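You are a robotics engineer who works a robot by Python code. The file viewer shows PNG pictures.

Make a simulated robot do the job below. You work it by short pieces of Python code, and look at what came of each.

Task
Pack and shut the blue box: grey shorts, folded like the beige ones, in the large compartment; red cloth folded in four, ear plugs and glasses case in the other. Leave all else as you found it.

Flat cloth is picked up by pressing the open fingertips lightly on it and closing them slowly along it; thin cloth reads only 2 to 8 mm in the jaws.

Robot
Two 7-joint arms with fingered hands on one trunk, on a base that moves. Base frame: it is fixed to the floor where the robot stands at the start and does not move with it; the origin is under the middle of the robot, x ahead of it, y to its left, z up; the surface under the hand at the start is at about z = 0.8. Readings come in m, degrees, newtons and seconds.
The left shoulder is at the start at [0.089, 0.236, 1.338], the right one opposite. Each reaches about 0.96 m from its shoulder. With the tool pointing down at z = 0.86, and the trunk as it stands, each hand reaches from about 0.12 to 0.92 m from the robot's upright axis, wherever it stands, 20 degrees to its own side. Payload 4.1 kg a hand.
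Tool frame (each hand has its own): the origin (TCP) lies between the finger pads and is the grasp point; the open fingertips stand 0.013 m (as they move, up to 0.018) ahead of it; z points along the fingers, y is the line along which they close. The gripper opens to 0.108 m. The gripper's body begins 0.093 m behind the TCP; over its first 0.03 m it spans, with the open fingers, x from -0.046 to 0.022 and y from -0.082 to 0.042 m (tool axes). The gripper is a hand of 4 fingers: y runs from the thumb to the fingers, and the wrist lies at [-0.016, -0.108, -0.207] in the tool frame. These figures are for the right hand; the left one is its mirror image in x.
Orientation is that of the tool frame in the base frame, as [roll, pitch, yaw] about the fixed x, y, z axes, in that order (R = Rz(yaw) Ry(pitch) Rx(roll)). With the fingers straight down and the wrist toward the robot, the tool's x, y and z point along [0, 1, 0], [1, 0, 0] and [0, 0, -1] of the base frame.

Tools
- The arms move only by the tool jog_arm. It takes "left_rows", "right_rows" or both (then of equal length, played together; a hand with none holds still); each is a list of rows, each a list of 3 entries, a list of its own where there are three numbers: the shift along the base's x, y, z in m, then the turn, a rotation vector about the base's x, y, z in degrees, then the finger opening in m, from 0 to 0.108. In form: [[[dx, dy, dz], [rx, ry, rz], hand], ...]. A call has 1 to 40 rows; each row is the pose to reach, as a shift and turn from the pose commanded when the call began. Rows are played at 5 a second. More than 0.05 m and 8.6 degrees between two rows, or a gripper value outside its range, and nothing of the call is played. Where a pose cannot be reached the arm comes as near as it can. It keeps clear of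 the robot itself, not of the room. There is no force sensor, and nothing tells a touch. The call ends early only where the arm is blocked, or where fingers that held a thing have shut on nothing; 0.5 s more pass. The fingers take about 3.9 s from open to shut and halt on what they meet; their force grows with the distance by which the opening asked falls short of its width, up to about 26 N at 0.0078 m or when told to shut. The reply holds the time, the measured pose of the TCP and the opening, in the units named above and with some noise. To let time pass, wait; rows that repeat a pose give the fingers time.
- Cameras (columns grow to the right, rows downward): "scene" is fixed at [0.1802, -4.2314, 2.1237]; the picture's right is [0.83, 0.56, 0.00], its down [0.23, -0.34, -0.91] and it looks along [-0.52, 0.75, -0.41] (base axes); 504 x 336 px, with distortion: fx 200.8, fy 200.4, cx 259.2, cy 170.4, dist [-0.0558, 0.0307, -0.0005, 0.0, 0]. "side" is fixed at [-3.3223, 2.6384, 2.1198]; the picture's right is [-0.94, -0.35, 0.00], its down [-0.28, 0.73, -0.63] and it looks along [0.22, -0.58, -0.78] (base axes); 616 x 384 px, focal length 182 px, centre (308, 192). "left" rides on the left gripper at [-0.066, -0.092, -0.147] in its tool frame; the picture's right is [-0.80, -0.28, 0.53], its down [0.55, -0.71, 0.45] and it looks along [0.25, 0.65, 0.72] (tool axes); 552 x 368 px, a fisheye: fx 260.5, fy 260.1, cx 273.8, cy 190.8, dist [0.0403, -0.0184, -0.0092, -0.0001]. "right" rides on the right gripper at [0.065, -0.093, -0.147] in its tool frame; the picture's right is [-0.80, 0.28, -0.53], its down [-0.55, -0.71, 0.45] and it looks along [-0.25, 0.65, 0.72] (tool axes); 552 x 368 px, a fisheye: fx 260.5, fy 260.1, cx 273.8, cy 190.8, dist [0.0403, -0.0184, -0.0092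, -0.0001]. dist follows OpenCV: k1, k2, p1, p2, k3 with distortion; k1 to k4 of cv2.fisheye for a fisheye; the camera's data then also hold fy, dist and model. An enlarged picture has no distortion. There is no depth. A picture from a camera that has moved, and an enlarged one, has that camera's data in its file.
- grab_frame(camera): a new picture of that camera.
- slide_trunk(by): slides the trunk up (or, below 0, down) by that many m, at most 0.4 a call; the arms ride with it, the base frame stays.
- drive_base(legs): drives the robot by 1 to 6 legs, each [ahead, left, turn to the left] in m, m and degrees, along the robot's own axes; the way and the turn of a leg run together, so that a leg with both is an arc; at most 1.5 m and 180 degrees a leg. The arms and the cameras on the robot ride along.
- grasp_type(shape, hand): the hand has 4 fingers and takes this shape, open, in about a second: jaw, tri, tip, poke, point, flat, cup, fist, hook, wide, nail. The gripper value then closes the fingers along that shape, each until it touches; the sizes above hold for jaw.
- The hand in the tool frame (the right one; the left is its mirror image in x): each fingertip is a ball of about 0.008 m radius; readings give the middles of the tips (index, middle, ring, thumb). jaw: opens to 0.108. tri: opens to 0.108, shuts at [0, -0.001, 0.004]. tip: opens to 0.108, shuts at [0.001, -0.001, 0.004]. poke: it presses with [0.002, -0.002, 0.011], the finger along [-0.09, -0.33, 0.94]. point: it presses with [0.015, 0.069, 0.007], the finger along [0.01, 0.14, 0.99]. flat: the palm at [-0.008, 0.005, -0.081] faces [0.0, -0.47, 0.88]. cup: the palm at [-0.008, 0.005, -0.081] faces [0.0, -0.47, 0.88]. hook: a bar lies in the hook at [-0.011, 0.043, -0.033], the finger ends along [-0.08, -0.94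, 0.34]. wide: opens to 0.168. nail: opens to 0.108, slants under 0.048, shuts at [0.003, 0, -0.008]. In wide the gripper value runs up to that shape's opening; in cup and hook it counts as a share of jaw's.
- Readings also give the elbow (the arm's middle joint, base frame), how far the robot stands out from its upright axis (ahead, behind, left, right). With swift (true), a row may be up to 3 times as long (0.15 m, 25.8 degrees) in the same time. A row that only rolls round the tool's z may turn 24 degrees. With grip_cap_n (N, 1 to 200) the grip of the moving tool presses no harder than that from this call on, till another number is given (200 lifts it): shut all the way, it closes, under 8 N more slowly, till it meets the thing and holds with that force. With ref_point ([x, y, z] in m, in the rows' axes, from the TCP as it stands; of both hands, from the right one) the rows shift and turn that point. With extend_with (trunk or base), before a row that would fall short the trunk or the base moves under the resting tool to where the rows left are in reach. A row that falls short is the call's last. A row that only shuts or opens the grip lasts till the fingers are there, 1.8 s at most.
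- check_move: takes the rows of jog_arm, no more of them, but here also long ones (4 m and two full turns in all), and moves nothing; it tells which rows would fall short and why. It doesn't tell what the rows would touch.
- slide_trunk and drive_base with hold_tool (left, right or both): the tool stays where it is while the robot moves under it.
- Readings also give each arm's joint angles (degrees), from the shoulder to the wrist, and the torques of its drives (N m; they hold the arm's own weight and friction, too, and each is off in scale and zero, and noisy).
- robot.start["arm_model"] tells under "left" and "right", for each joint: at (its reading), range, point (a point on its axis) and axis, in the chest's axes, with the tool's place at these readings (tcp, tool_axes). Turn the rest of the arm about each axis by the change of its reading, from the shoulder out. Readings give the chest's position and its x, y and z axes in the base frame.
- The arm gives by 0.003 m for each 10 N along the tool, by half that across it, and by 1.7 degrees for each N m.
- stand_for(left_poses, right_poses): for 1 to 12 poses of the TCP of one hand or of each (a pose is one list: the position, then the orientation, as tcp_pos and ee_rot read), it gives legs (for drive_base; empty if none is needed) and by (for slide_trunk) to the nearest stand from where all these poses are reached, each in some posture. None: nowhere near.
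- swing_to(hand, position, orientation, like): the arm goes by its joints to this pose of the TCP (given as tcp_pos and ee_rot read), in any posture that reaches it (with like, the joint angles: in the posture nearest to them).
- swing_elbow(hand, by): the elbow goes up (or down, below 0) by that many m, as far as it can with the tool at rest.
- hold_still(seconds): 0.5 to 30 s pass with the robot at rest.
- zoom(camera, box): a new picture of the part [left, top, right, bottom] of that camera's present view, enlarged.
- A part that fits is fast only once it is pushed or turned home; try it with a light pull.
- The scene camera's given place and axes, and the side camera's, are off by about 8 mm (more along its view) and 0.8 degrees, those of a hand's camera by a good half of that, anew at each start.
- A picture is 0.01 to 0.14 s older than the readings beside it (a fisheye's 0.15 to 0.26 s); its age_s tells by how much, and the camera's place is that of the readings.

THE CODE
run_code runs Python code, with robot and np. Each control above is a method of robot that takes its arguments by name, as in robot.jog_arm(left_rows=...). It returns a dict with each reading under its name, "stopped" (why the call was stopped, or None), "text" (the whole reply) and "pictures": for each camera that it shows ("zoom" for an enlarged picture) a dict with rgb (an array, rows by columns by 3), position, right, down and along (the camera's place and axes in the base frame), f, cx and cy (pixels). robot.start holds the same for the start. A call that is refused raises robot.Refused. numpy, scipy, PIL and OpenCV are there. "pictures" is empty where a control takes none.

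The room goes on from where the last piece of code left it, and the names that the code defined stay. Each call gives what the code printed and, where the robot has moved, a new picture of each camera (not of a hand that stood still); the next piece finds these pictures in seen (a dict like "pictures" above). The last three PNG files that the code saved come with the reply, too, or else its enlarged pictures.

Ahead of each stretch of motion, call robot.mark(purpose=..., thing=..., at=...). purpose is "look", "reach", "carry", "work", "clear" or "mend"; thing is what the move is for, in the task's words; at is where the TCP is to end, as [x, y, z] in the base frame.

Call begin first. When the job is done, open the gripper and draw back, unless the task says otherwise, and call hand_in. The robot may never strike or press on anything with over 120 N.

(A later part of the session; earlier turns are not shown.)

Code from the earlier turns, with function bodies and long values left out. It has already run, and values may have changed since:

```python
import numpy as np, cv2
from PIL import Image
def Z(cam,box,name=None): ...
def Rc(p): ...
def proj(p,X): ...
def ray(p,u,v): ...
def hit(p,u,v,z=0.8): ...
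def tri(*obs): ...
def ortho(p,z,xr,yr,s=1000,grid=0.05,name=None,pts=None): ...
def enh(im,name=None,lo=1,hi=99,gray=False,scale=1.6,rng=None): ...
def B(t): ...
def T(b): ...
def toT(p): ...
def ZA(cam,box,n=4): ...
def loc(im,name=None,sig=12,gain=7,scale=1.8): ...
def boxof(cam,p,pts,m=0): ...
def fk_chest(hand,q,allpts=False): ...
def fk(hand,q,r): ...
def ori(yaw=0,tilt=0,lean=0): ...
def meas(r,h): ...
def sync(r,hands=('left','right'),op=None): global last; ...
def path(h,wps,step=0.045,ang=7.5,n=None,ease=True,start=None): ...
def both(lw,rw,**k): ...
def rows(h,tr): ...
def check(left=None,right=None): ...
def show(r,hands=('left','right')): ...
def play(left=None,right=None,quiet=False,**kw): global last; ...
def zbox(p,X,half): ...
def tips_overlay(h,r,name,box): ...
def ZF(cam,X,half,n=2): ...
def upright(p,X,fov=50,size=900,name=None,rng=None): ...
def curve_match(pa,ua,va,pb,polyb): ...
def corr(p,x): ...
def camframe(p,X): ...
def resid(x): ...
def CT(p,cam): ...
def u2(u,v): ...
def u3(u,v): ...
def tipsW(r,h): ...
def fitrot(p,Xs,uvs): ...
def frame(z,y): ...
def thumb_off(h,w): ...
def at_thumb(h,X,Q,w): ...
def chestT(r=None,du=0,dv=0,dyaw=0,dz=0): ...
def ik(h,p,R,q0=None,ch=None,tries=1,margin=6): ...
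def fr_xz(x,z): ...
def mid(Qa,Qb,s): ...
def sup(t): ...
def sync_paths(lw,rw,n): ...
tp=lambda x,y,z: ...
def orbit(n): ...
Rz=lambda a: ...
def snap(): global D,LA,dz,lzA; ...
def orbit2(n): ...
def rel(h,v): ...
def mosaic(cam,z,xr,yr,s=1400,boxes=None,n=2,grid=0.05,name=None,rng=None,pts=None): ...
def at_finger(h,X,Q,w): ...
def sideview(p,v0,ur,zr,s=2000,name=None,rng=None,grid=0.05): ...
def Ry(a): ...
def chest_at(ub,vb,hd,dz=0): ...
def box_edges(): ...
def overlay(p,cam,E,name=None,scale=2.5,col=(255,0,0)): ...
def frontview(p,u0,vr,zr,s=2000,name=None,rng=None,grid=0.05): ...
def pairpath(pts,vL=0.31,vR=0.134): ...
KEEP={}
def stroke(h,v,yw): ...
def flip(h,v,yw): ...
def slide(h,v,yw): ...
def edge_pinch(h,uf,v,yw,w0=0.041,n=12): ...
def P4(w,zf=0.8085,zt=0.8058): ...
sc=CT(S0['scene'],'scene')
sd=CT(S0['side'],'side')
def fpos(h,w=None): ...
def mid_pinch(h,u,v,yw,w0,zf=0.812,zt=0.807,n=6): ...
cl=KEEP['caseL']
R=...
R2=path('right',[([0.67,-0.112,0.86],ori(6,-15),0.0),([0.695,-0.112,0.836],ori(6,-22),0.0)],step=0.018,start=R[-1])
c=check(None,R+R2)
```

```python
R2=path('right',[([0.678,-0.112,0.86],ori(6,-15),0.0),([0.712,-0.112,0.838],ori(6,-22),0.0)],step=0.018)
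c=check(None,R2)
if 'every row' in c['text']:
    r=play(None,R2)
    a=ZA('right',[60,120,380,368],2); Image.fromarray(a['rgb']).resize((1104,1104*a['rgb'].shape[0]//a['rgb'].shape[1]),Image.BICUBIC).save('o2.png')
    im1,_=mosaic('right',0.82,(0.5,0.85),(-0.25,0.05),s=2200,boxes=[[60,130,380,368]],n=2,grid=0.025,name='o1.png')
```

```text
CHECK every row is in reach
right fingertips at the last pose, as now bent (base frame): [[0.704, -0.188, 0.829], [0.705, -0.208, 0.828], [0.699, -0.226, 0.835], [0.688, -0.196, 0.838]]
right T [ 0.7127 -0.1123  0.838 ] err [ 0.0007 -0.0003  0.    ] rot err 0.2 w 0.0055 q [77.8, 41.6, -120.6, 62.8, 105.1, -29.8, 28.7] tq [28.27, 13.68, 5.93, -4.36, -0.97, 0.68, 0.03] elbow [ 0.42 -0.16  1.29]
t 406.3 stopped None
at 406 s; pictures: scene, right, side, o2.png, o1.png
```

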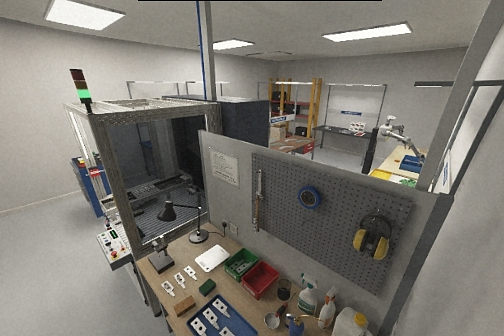

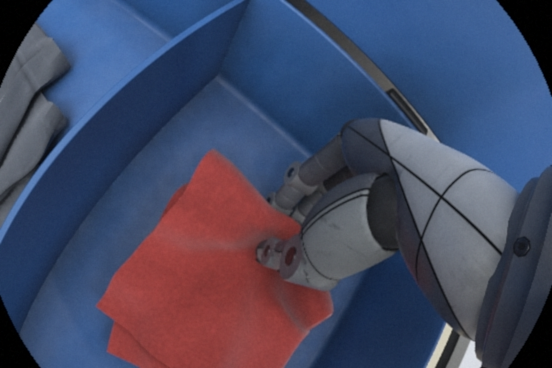

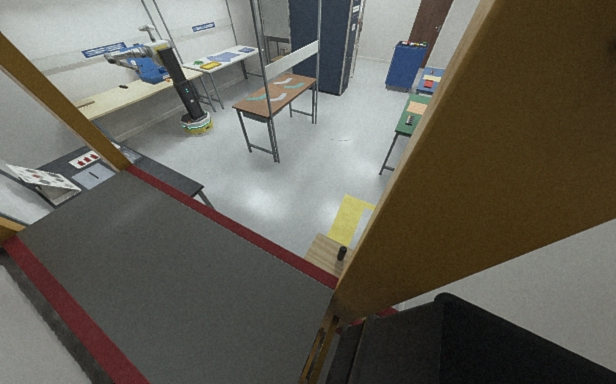

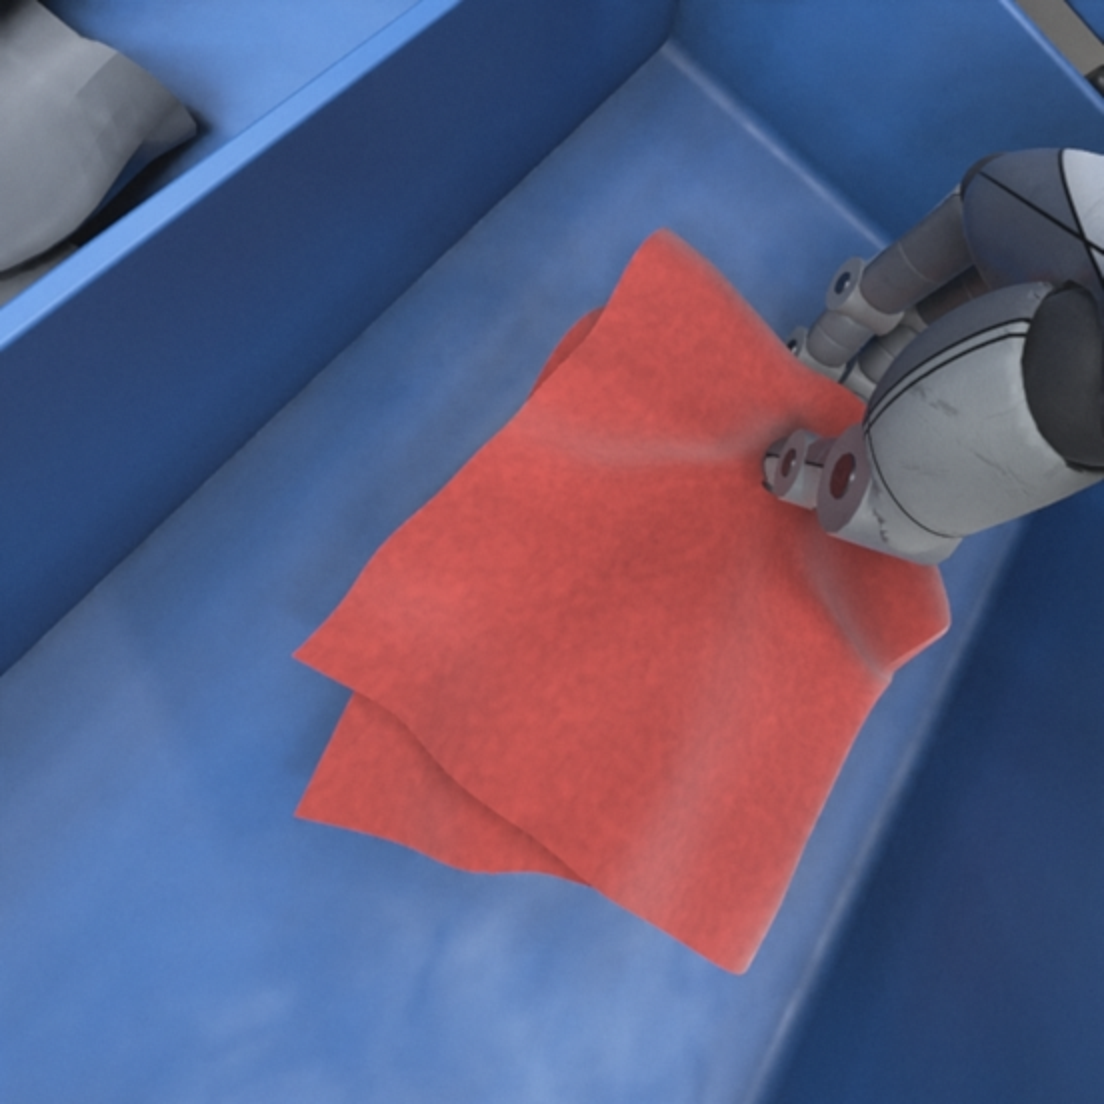

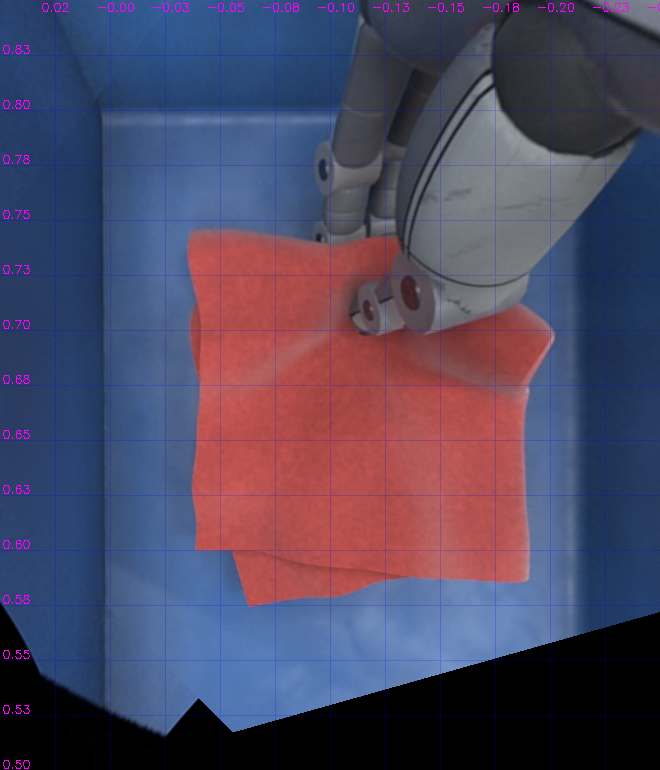

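```python
FR=fpos('right'); print(FR)
R=[]
for i in range(1,12):
    s=i/11
    R.append(at_finger('right',FR+(np.array([0.768,FR[1],0.836])-FR)*np.array([s,s,s**2]),ori(6-6*s,-22+22*s),min(0.06,0.006+0.0055*i)))
R+=[R[-1]]
R+=path('right',[(R[-1][0]+[0,0,0.04],ori(0,2),0.06),(R[-1][0]+[-0.03,0,0.085],ori(0,5),0.06)],step=0.025,start=R[-1])
c=check(None,R)
if 'every row' in c['text']:
    robot.mark(purpose='clear',thing='red cloth',at=B(R[-1][0]).tolist())
    r=play(None,R)
    a=ZA('right',[80,130,380,368],2); Image.fromarray(a['rgb']).resize((1104,1104*a['rgb'].shape[0]//a['rgb'].shape[1]),Image.BICUBIC).save('o2.png')
    im1,_=mosaic('right',0.82,(0.5,0.85),(-0.25,0.05),s=2200,boxes=[[60,130,380,368]],n=2,grid=0.025,name='o1.png')
```

```text
[ 0.72042241 -0.11111477  0.83026424]
CHECK every row is in reach
right fingertips at the last pose, as now bent (base frame): [[0.696, -0.187, 0.922], [0.695, -0.207, 0.921], [0.685, -0.224, 0.925], [0.676, -0.193, 0.923]]
right T [ 0.7    -0.1116  0.9254] err [ 0.     -0.0005  0.0004] rot err 0.3 w 0.0591 q [65.7, 64.9, -101.7, 94.7, 20.6, -33.5, 95.2] tq [23.58, 14.77, 8.13, 0.16, -0.96, 0.11, -0.03] elbow [ 0.33 -0.29  1.3 ]
t 410.2 stopped None
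at 410 s; pictures: scene, right, side, o2.png, o1.png
```

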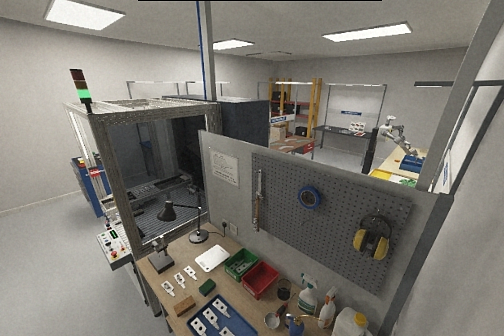

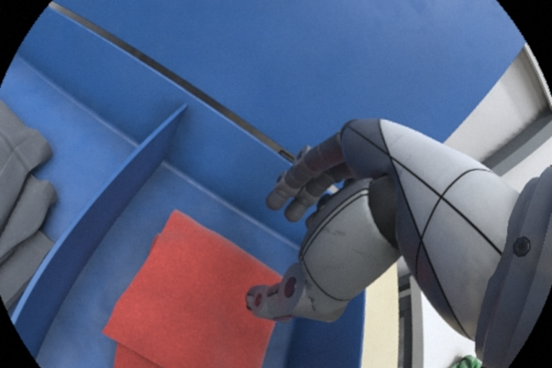

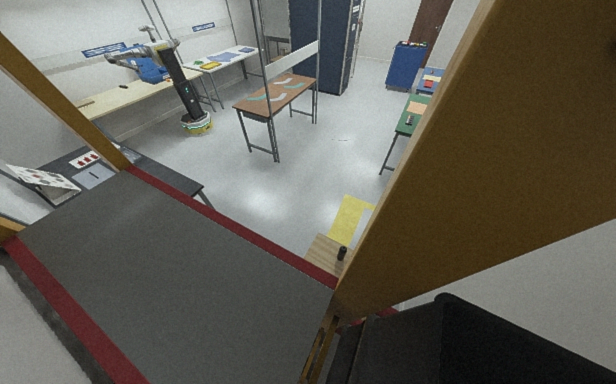

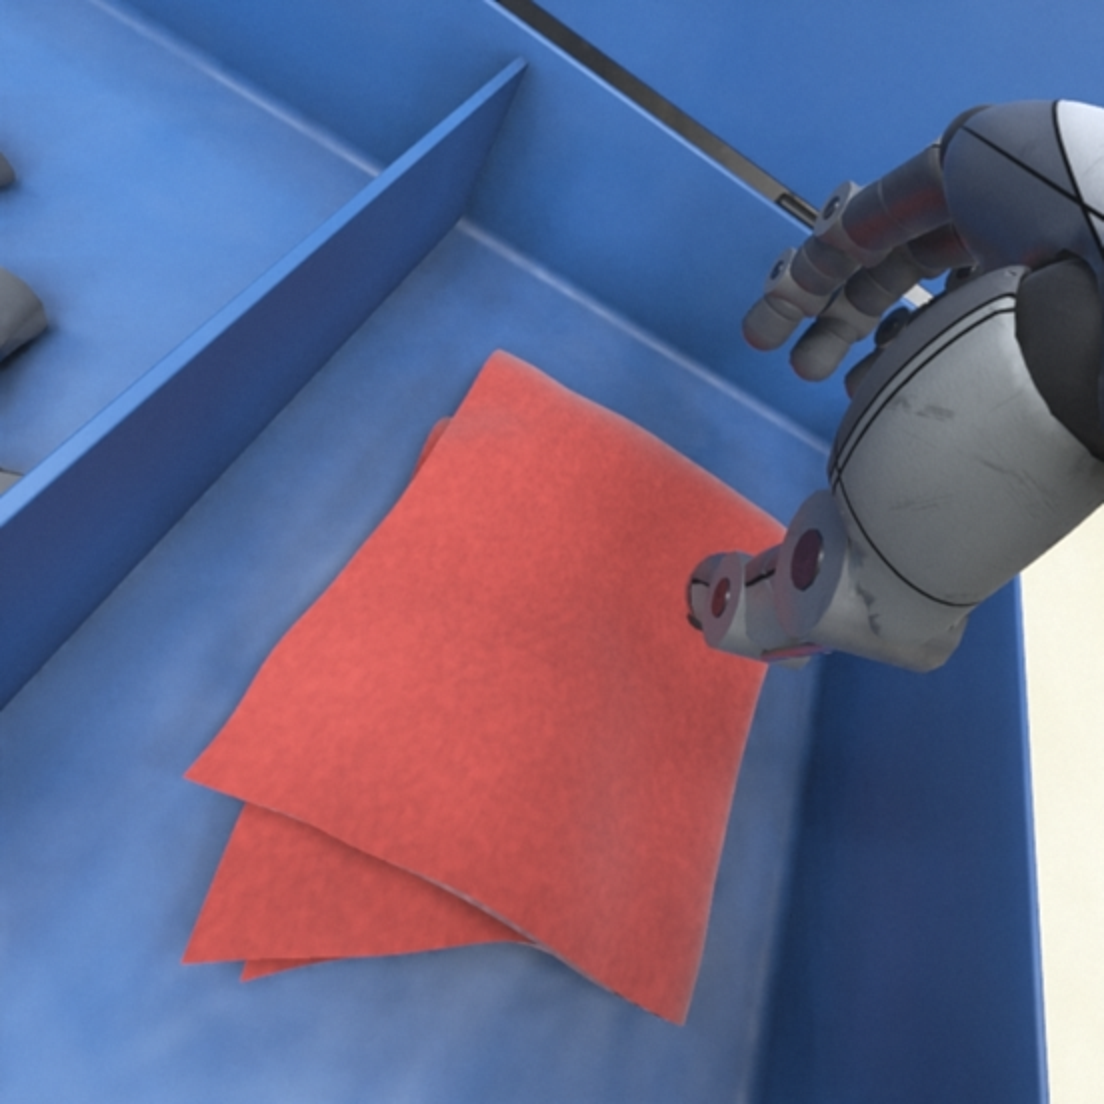

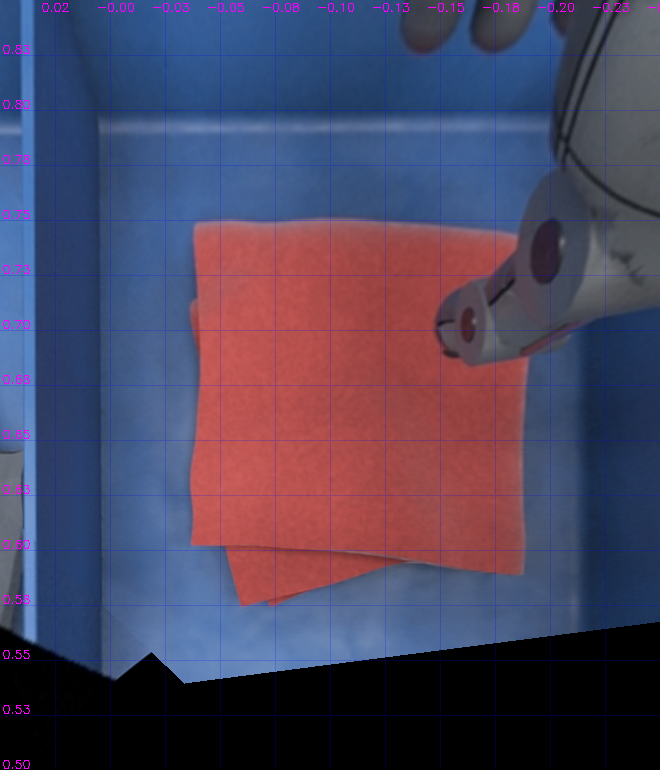

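```python
pl=robot.grab_frame(camera='left')['pictures']['left']
a=ZA('left',[480,95,552,205],3); KEEP['plugL']=a
b=zbox(sc,np.array([0.35,0.16,0.815]),7); p=ZA('scene',b,6); KEEP['plugS']=p
b=zbox(sd,np.array([0.35,0.16,0.815]),8); p2=ZA('side',b,6)
h=500
ims=[cv2.resize(x['rgb'],(int(x['rgb'].shape[1]*h/x['rgb'].shape[0]),h),interpolation=cv2.INTER_CUBIC) for x in (a,p,p2)]
print([x['rgb'].shape for x in (a,p,p2)])
Image.fromarray(np.hstack(ims)).save('o1.png')
ortho(CT(a,'left'),0.83,(0.26,0.44),(0.06,0.26),s=3000,grid=0.025,name='o2.png')
```

```text
[(552, 552, 3), (332, 504, 3), (384, 616, 3)]
at 410 s; pictures: o2.png
```

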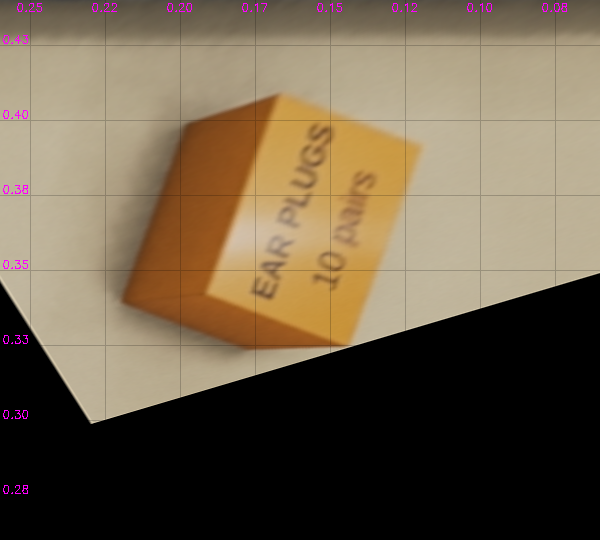

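```python
i1=ortho(CT(cl,'left'),0.8225,(0.68,0.92),(0.62,0.82),s=2500,grid=0.025)
b=zbox(sd,np.array([0.79,0.72,0.82]),8); p2=ZA('side',b,8)
i2=ortho(CT(p2,'side'),0.8225,(0.68,0.92),(0.62,0.82),s=2500,grid=0.025)
i3=ortho(CT(cl,'left'),0.845,(0.68,0.92),(0.62,0.82),s=2500,grid=0.025)
Image.fromarray(np.hstack([i1,i3,i2])).save('o1.png'); print(CT(cl,'left')['position'])
```

```text
[0.53100559 0.28767811 1.13292124]
at 410 s; pictures: o1.png
```

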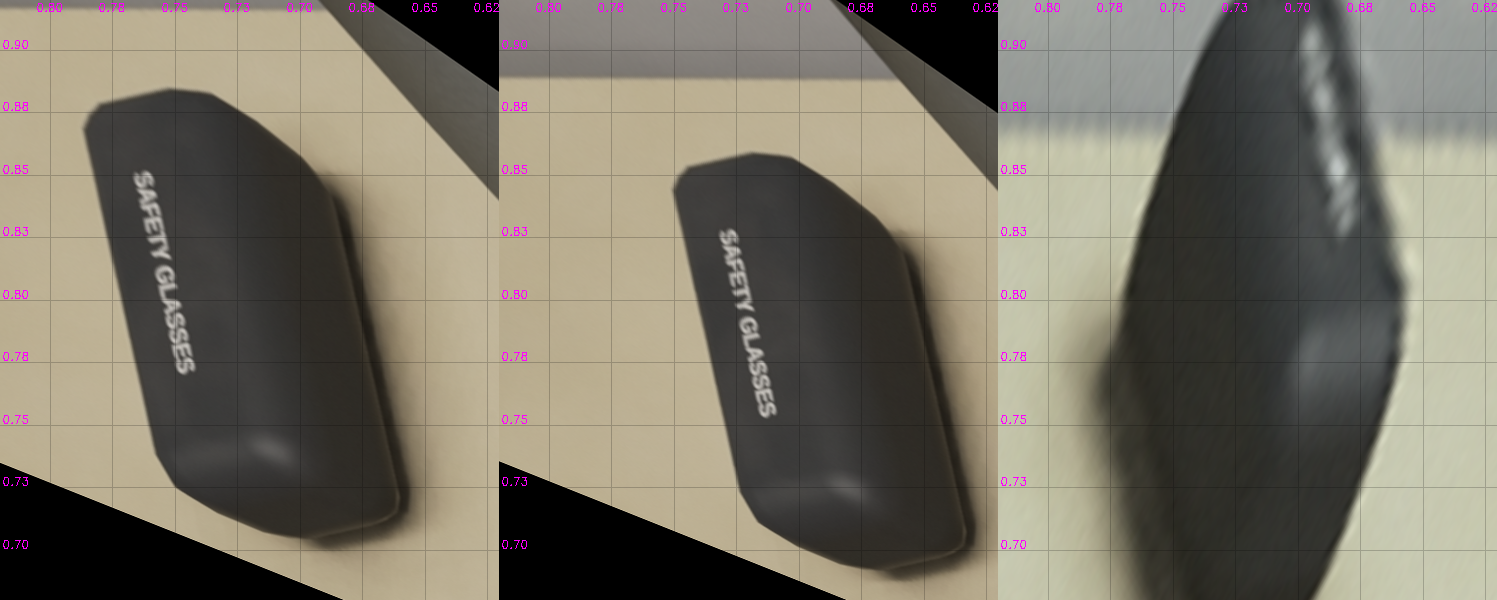

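```python
QP=ori(70.3,0)
R=path('right',[([0.62,-0.08,0.965],ori(15,5),0.07),([0.43,0.08,0.965],ori(55,2),0.078),([0.362,0.159,0.915],QP,0.078)],step=0.04,ang=7)
QC=Rz(13)@Ry(22)@ori(90,0)
L=path('left',[([0.60,0.62,0.99],Rz(6)@Ry(11)@ori(42,5),0.07),([0.745,0.71,0.93],QC,0.088)],step=0.04,ang=7.5)
n=max(len(L),len(R)); print(len(L),len(R))
R=path('right',[([0.62,-0.08,0.965],ori(15,5),0.07),([0.43,0.08,0.965],ori(55,2),0.078),([0.362,0.159,0.915],QP,0.078)],n=n)
L2=path('left',[([0.778,0.717,0.826],QC,0.088)],start=L[-1])
c=check(L+L2,R+[R[-1]]*len(L2))
print(ik('left',[0.778,0.717,0.826],QC,tries=4))
Q2=Ry(0)@Rz(-103)@QC
for z in (0.83,0.97): print(ik('left',[0.568,-0.10,z],Q2,tries=4))
```

```text
17 12
CHECK every row is in reach
left fingertips at the last pose, as now bent (base frame): [[0.867, 0.646, 0.826], [0.85, 0.644, 0.819], [0.832, 0.642, 0.816], [0.862, 0.589, 0.822]]
right fingertips at the last pose, as now bent (base frame): [[0.387, 0.151, 0.911], [0.404, 0.144, 0.911], [0.421, 0.135, 0.915], [0.365, 0.078, 0.912]]
(array([ 60.,   8.,  83.,  34.,  86.,  50., -83.]), np.float64(0.0), np.float64(0.0), array([0.41, 0.49, 1.15]))
(array([ 59., -15., -90.,  47.,  16., -50., 113.]), np.float64(0.0), np.float64(0.0), array([0.34, 0.29, 1.11]))
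(array([ 72.,  -6., -85.,  72.,  27., -66., 114.]), np.float64(0.0), np.float64(0.0), array([0.4 , 0.33, 1.19]))
at 410 s; pictures: scene, side
```

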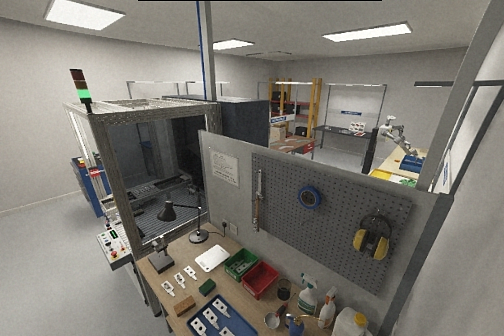

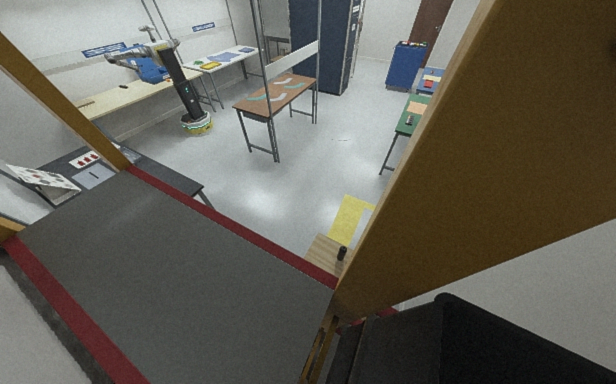

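```python
robot.mark(purpose='reach',thing='ear plugs',at=B([0.362,0.159,0.822]).tolist())
r=play(L,R)
im1,_=mosaic('right',0.833,(0.28,0.46),(0.06,0.26),s=3000,boxes=[[130,170,330,330]],n=2,grid=0.025,name='o1.png')
im2,_=mosaic('left',0.8225,(0.68,0.92),(0.62,0.82),s=3000,boxes=[[220,130,440,368]],n=2,grid=0.025,name='o2.png')
print(CT(seen['left'],'left')['position'] if 'left' in seen else '')
```

```text
left T [0.7447 0.7105 0.9302] err [-0.0003  0.0005  0.0002] rot err 0.2 w 0.0879 q [56.3, 49.4, -75.1, 71.0, 39.9, -85.7, 153.7] tq [21.87, 12.1, 7.45, 1.33, -1.38, -0.51, -0.04] elbow [0.36 0.69 1.22]
right T [0.3614 0.1588 0.9155] err [-0.0006 -0.0002  0.0005] rot err 0.1 w 0.0766 q [68.3, 55.5, -118.7, 135.0, 0.4, -35.7, 67.3] tq [18.17, 10.54, 6.49, 6.2, -1.25, 0.66, 0.02] elbow [ 0.36 -0.25  1.28]
t 414.1 stopped None
[0.31607511 0.46113073 1.12459193]
at 414 s; pictures: scene, right, left, side, o1.png, o2.png
```

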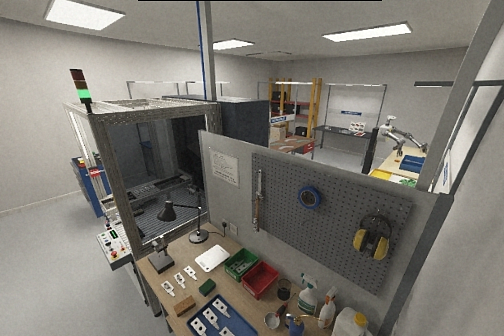

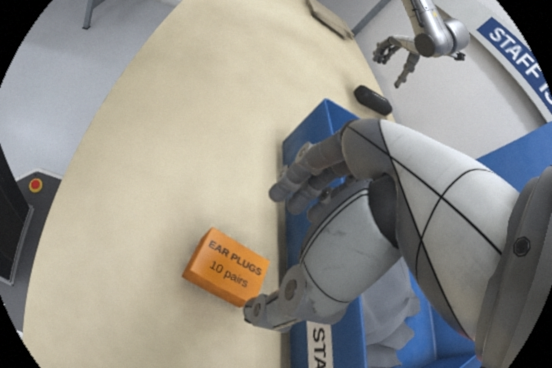

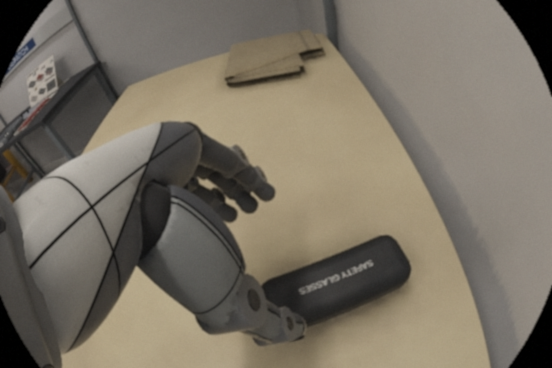

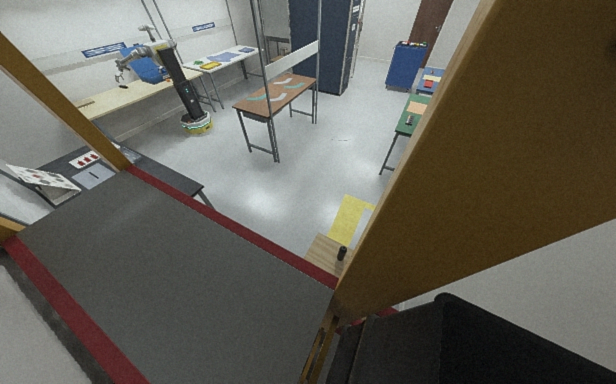

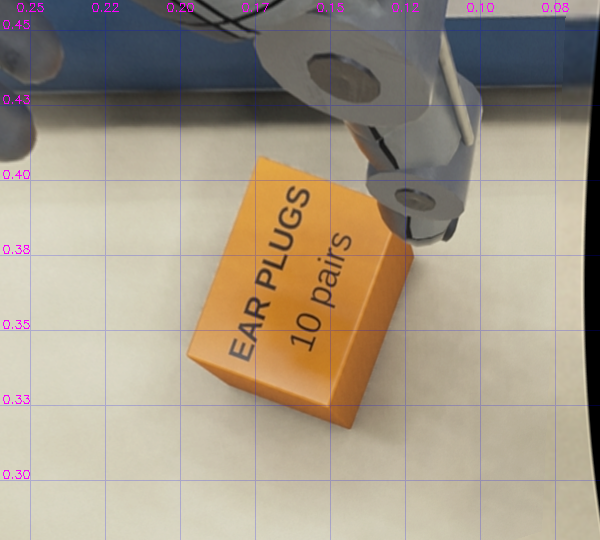

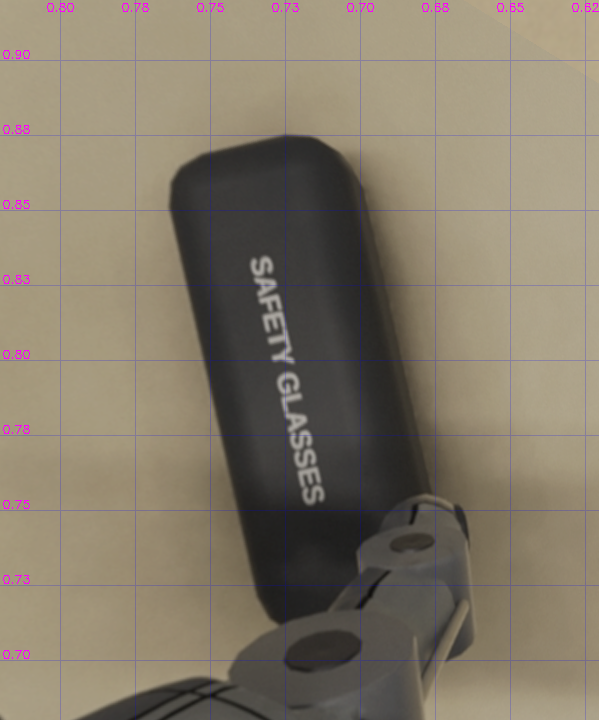

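```python
PP=np.array([0.3645,0.1615,0.823]); PC=np.array([0.780,0.7095,0.829])
R=path('right',[(PP+[0,0,0.04],QP,0.074),(PP,QP,0.072)],n=6)
L=path('left',[(PC+[-0.012,-0.002,0.045],QC,0.086),(PC,QC,0.084)],n=6)
R+=[[PP,QP,0.03]]*2; L+=[[PC,QC,0.03]]*2
c=check(L,R)
if 'every row' in c['text']:
    robot.mark(purpose='reach',thing='ear plugs and glasses case',at=B(PP).tolist())
    r=play(L,R,grip_cap_n=14)
    print(r['right_fingertips'],r['left_fingertips'])
```

```text
CHECK every row is in reach
left fingertips at the last pose, as now bent (base frame): [[0.865, 0.661, 0.829], [0.849, 0.659, 0.822], [0.83, 0.658, 0.818], [0.862, 0.558, 0.824]]
right fingertips at the last pose, as now bent (base frame): [[0.394, 0.161, 0.818], [0.41, 0.153, 0.819], [0.428, 0.145, 0.822], [0.365, 0.073, 0.82]]
left T [0.7822 0.7096 0.8273] err [ 0.0022  0.0001 -0.0017] rot err 0.3 w 0.0511 q [56.8, 28.4, -81.9, 30.0, 43.0, -65.6, 145.7] tq [25.02, 9.6, 3.96, -0.96, -1.21, -0.37, -0.03] elbow [0.4  0.57 1.15]
right T [0.364  0.1611 0.8232] err [-0.0005 -0.0004  0.0002] rot err 0.1 w 0.043 q [57.1, 49.9, -116.1, 121.2, -6.2, -31.1, 67.3] tq [16.89, 10.93, 6.17, 6.82, -1.19, 0.52, 0.0] elbow [ 0.35 -0.24  1.2 ]
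t 417.6 stopped None
[[0.0086, 0.0293, 0.0047], [-0.0095, 0.0298, 0.0036], [-0.0281, 0.0295, -0.0001], [-0.0033, -0.0314, 0.0031]] [[-0.0082, 0.0318, 0.0043], [0.0103, 0.0316, 0.0041], [0.0279, 0.0331, 0.0009], [0.004, -0.0374, 0.0035]]
at 418 s; pictures: scene, right, left, side
```

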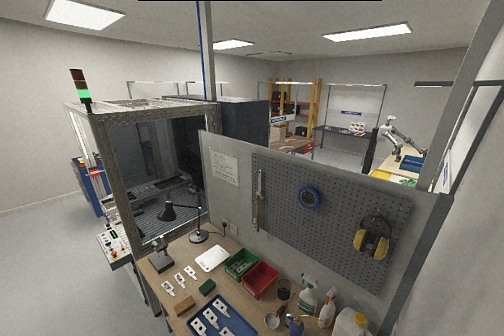

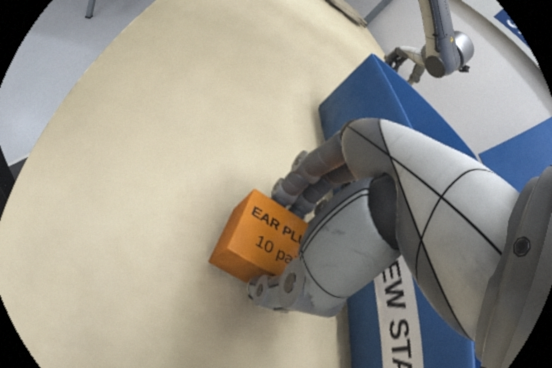

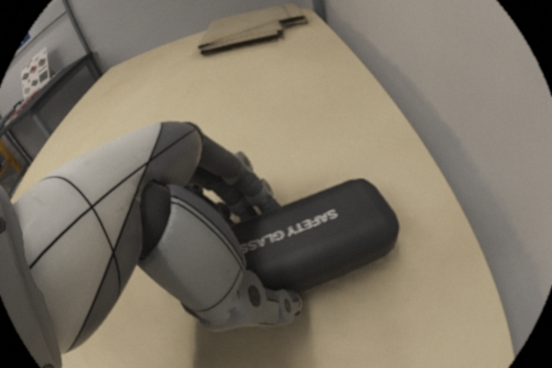

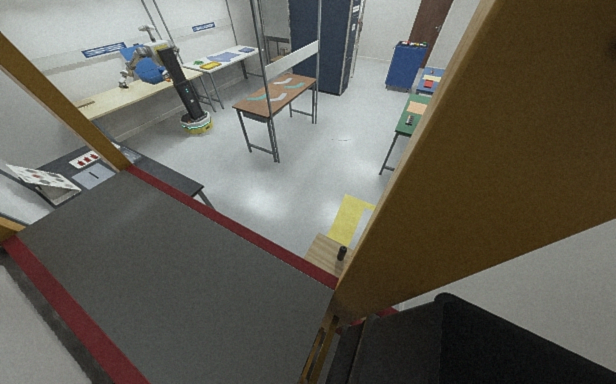

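```python
QP2=ori(90,0)
R=path('right',[(PP+[0,-0.005,0.06],QP,0.03),([0.385,0.10,0.955],ori(76,0),0.03),([0.47,-0.09,0.965],ori(87,0),0.03),([0.498,-0.148,0.93],QP2,0.03)],step=0.04)
n=len(R)
L=path('left',[(PC+[-0.012,0,0.06],QC,0.03),([0.70,0.65,0.97],Rz(-20)@QC,0.03),([0.61,0.53,1.0],Rz(-50)@QC,0.03)],n=n)
print(n); c=check(L,R)
if 'every row' in c['text']:
    robot.mark(purpose='carry',thing='ear plugs',at=B([0.498,-0.148,0.831]).tolist())
    r=play(L,R)
    a=ZA('right',[120,110,400,368],2); Image.fromarray(a['rgb']).resize((1104,1104*a['rgb'].shape[0]//a['rgb'].shape[1]),Image.BICUBIC).save('o2.png')
    im1,_=mosaic('right',0.942,(0.42,0.58),(-0.24,-0.06),s=3000,boxes=[[160,150,340,330]],n=2,grid=0.025,name='o1.png')
```

```text
12
CHECK every row is in reach
left fingertips at the last pose, as now bent (base frame): [[0.699, 0.469, 0.999], [0.687, 0.48, 0.993], [0.675, 0.493, 0.989], [0.643, 0.427, 0.996]]
right fingertips at the last pose, as now bent (base frame): [[0.472, -0.178, 0.925], [0.489, -0.179, 0.926], [0.508, -0.181, 0.93], [0.476, -0.239, 0.927]]
left T [0.6098 0.5294 1.0005] err [-0.0002 -0.0006  0.0005] rot err 0.2 w 0.0506 q [53.0, 68.2, -79.7, 124.8, 23.5, -81.5, 142.9] tq [17.35, 11.09, 10.0, 3.06, -1.54, -0.24, -0.08] elbow [0.29 0.78 1.27]
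right T [ 0.4983 -0.1484  0.93  ] err [ 0.0003 -0.0004  0.    ] rot err 0.1 w 0.0423 q [76.9, 77.6, -125.9, 90.2, -13.9, 40.8, 56.6] tq [19.28, 12.7, 6.43, -0.69, 0.67, 0.74, 0.1] elbow [ 0.28 -0.33  1.37]
t 421.3 stopped None
at 421 s; pictures: scene, right, left, side, o2.png, o1.png
```

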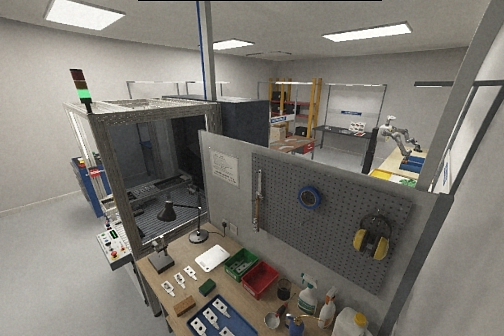

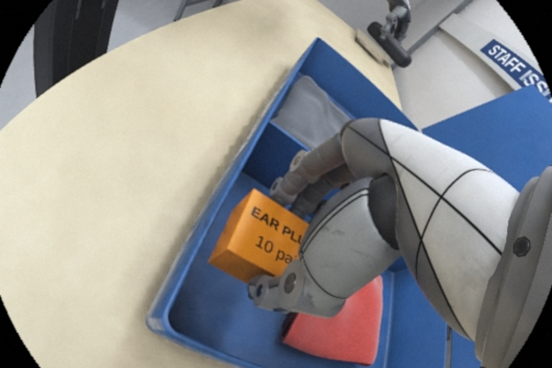

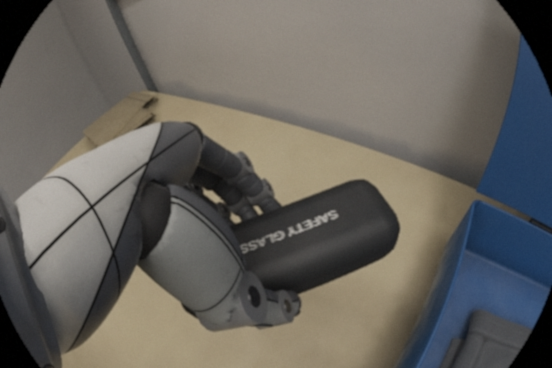

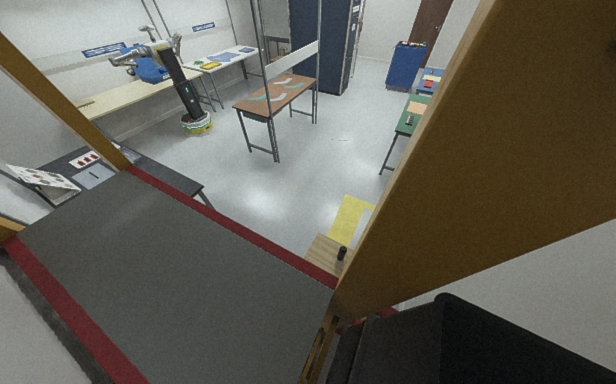

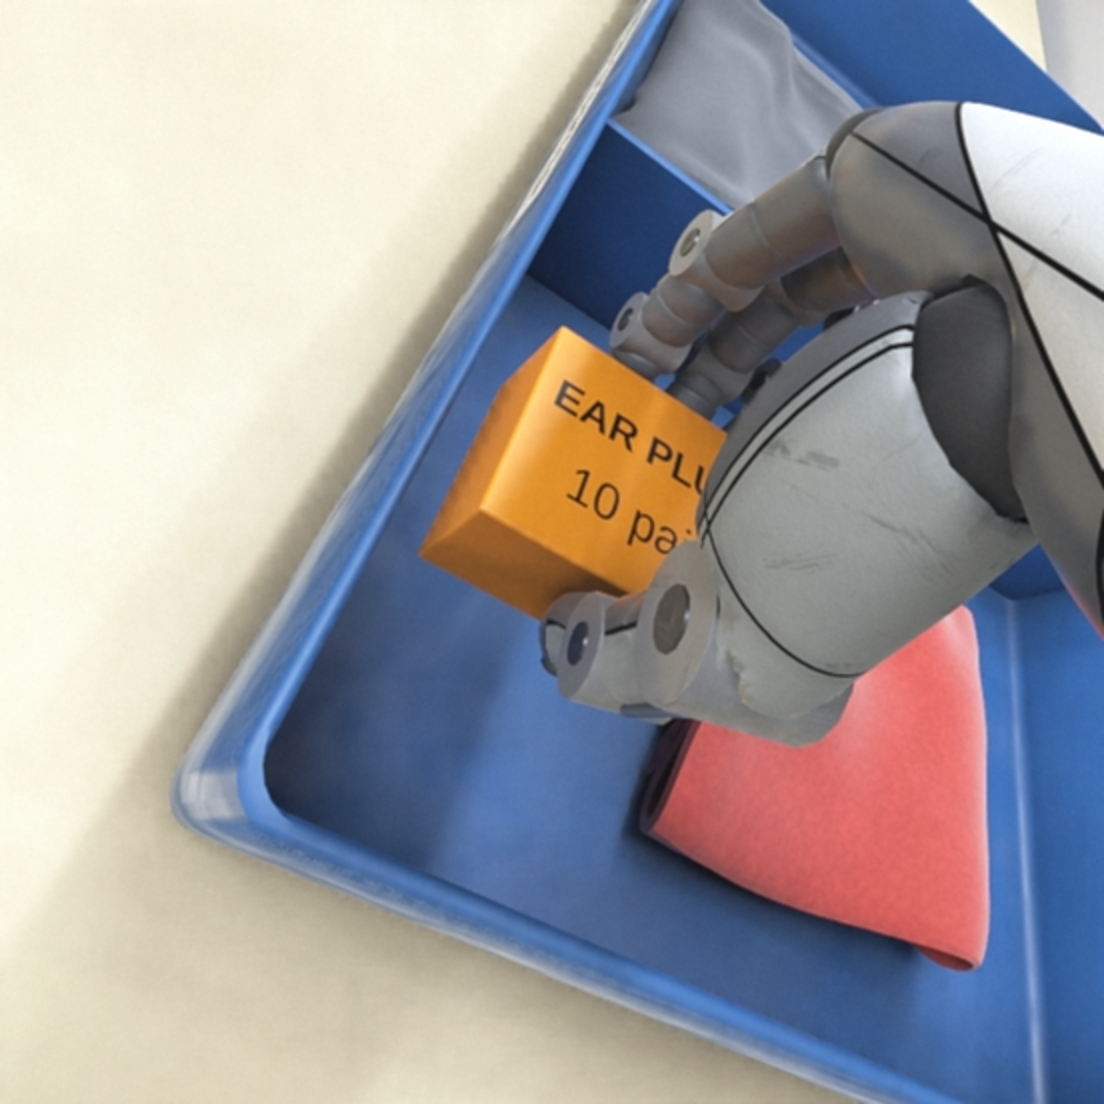

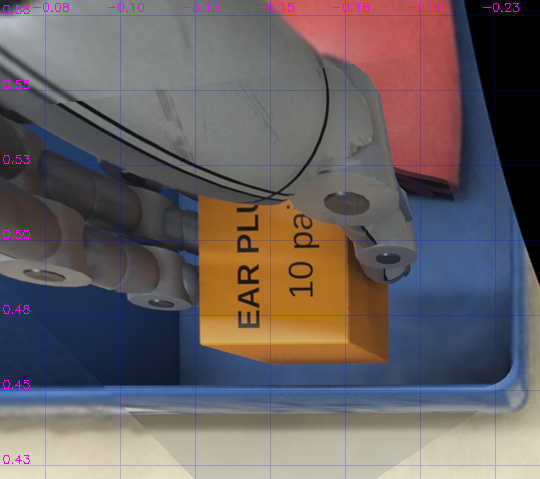

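```python
PQ=np.array([0.498,-0.145,0.8305])
R=path('right',[(PQ+[0,0,0.03],QP2,0.03),(PQ,QP2,0.03)],n=6)
c=check(None,R)
r=play(None,R)
if not r['stopped']:
    R=[[PQ,QP2,0.062]]
    R+=path('right',[(PQ+[0,0.002,0.06],QP2,0.062),(PQ+[0.003,0.0,0.125],QP2,0.062)],start=R[-1],n=4,ease=False)
    robot.mark(purpose='clear',thing='ear plugs',at=B(R[-1][0]).tolist())
    r=play(None,R)
    a=ZA('right',[120,130,400,368],2); Image.fromarray(a['rgb']).resize((1104,1104*a['rgb'].shape[0]//a['rgb'].shape[1]),Image.BICUBIC).save('o2.png')
    im1,_=mosaic('right',0.8425,(0.42,0.68),(-0.24,0.02),s=2500,boxes=[[160,150,340,350]],n=2,grid=0.025,name='o1.png')
```

```text
CHECK every row is in reach
right fingertips at the last pose, as now bent (base frame): [[0.471, -0.175, 0.826], [0.49, -0.177, 0.827], [0.508, -0.178, 0.83], [0.476, -0.236, 0.828]]
right T [ 0.4982 -0.1448  0.8303] err [ 0.0002  0.0002 -0.0002] rot err 0.1 w 0.0428 q [63.5, 68.8, -120.5, 80.6, -8.4, 38.0, 48.2] tq [20.02, 18.04, 6.58, -0.07, 0.47, 0.8, 0.01] elbow [ 0.3  -0.31  1.3 ]
t 423.0 stopped None
right T [ 0.5011 -0.1445  0.956 ] err [0.0001 0.0005 0.0005] rot err 0.2 w 0.0612 q [79.4, 79.0, -125.8, 91.5, -16.1, 41.9, 59.9] tq [19.16, 11.39, 6.97, -1.17, 0.83, 0.77, 0.04] elbow [ 0.27 -0.33  1.39]
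t 425.5 stopped None
at 425 s; pictures: scene, right, side, o2.png, o1.png
```

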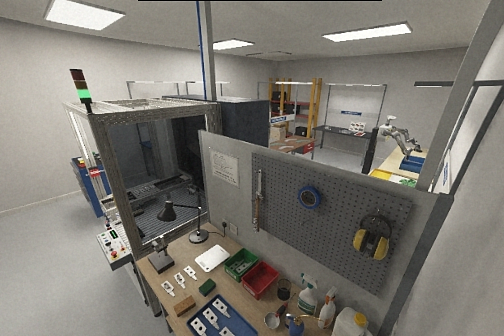

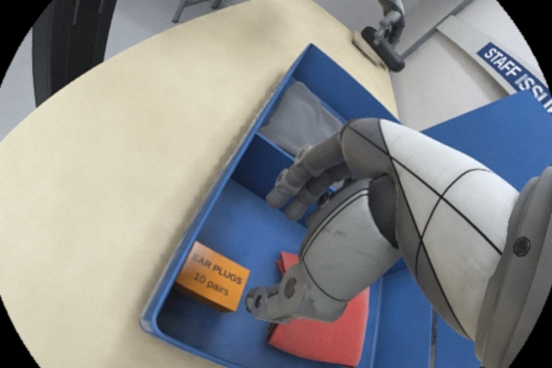

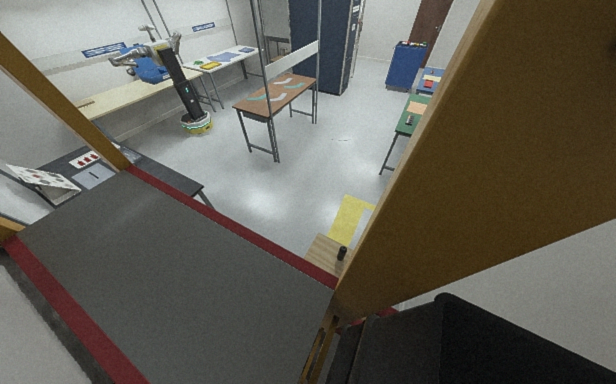

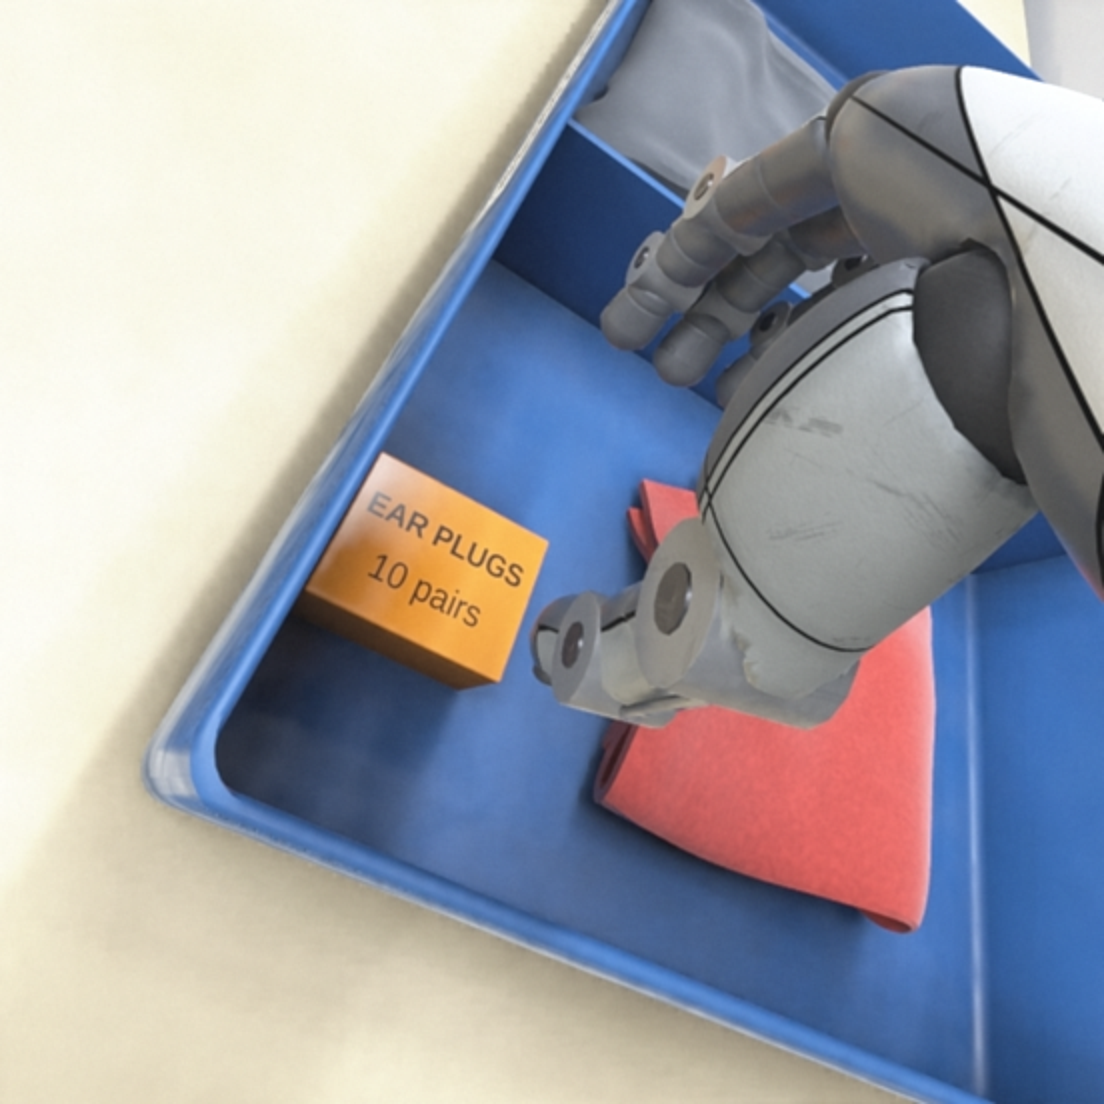

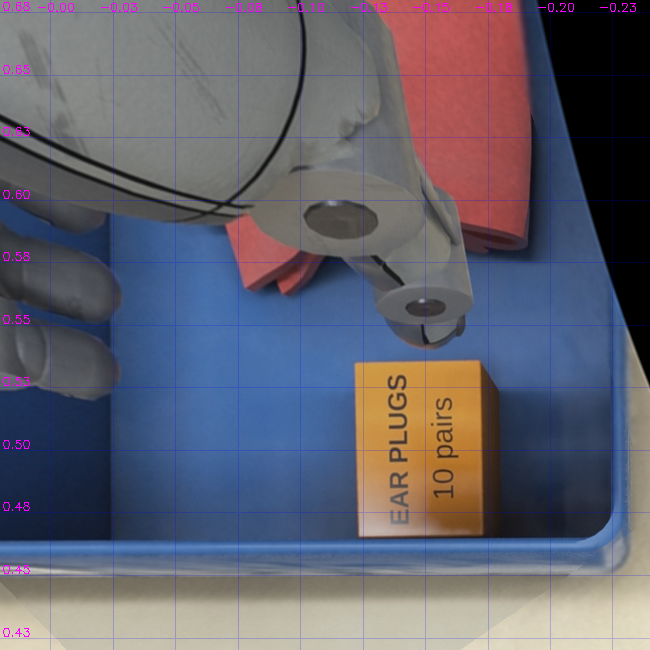

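```python
QC2=Rz(-103)@QC
n=18
R=path('right',[([0.54,-0.24,1.08],ori(60,15),0.055),([0.72,-0.20,1.25],ori(18,38),0.045)],n=n)
Lw=[([0.585,0.25,1.0],Rz(-83)@QC,0.03),([0.571,-0.04,0.985],Rz(-100)@QC,0.03),([0.570,-0.103,0.94],QC2,0.03)]
L=path('left',Lw,n=n)
print(max(np.linalg.norm(L[i+1][0]-L[i][0]) for i in range(n-1)))
c=check(L,R)
L2=path('left',[([0.570,-0.103,0.842],QC2,0.03)],start=L[-1])
c2=check(L+L2,R+[R[-1]]*len(L2))
```

```text
0.03966667386052458
CHECK every row is in reach
left fingertips at the last pose, as now bent (base frame): [[0.584, -0.185, 0.94], [0.586, -0.168, 0.933], [0.588, -0.151, 0.93], [0.517, -0.165, 0.936]]
right fingertips at the last pose, as now bent (base frame): [[0.722, -0.272, 1.271], [0.725, -0.289, 1.271], [0.727, -0.308, 1.273], [0.663, -0.296, 1.224]]
CHECK every row is in reach
left fingertips at the last pose, as now bent (base frame): [[0.584, -0.185, 0.842], [0.586, -0.168, 0.835], [0.588, -0.151, 0.832], [0.517, -0.165, 0.838]]
right fingertips at the last pose, as now bent (base frame): [[0.722, -0.272, 1.271], [0.725, -0.289, 1.271], [0.727, -0.308, 1.273], [0.663, -0.296, 1.224]]
at 425 s; pictures: scene, side
```

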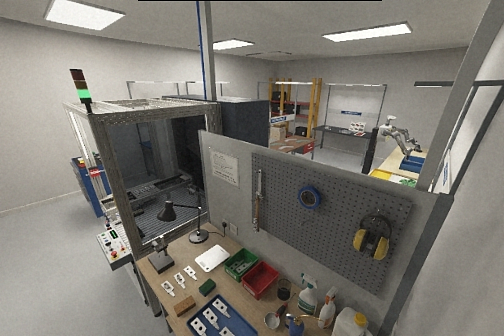

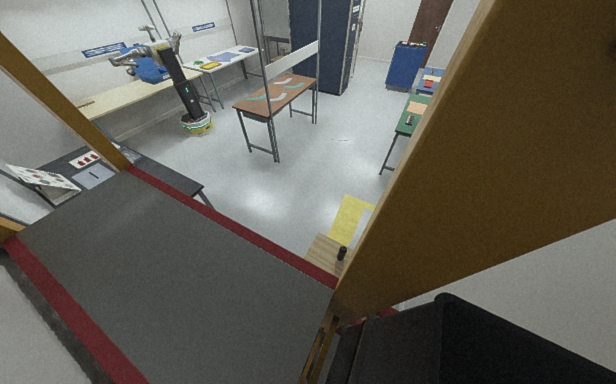

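```python
robot.mark(purpose='carry',thing='glasses case',at=B([0.570,-0.103,0.842]).tolist())
r=play(L,R)
a=ZA('left',[200,90,480,368],2); Image.fromarray(np.clip(a['f32']*1.2,0,255).astype(np.uint8)).resize((1104,1104*a['rgb'].shape[0]//a['rgb'].shape[1]),Image.BICUBIC).save('o2.png')
im1,_=mosaic('left',0.938,(0.44,0.70),(-0.26,0.02),s=2500,boxes=[[200,130,440,340]],n=2,grid=0.025,name='o1.png')
b=zbox(sc,np.array([0.57,-0.10,0.95]),16)
p=ZA('scene',b,4)
sideview(CT(p,'scene'),-0.19,(0.42,0.76),(0.84,1.1),s=2500,name='o3.png',grid=0.025)
```

```text
left T [ 0.5708 -0.1031  0.9394] err [ 0.0008 -0.0001 -0.0006] rot err 0.1 w 0.0511 q [78.2, -5.6, -97.0, 70.5, 32.0, -59.0, 124.8] tq [20.88, 3.05, 8.45, 1.03, -1.4, 0.1, -0.01] elbow [0.41 0.32 1.22]
right T [ 0.7204 -0.1996  1.2496] err [ 0.0004  0.0004 -0.0004] rot err 0.3 w 0.0467 q [41.6, 86.4, -45.2, 105.1, 41.0, -13.4, 50.5] tq [17.75, 22.98, 9.48, 0.42, -0.97, 1.33, -0.02] elbow [ 0.19 -0.37  1.34]
t 430.4 stopped None
at 430 s; pictures: scene, right, left, side, o2.png, o1.png, o3.png
```

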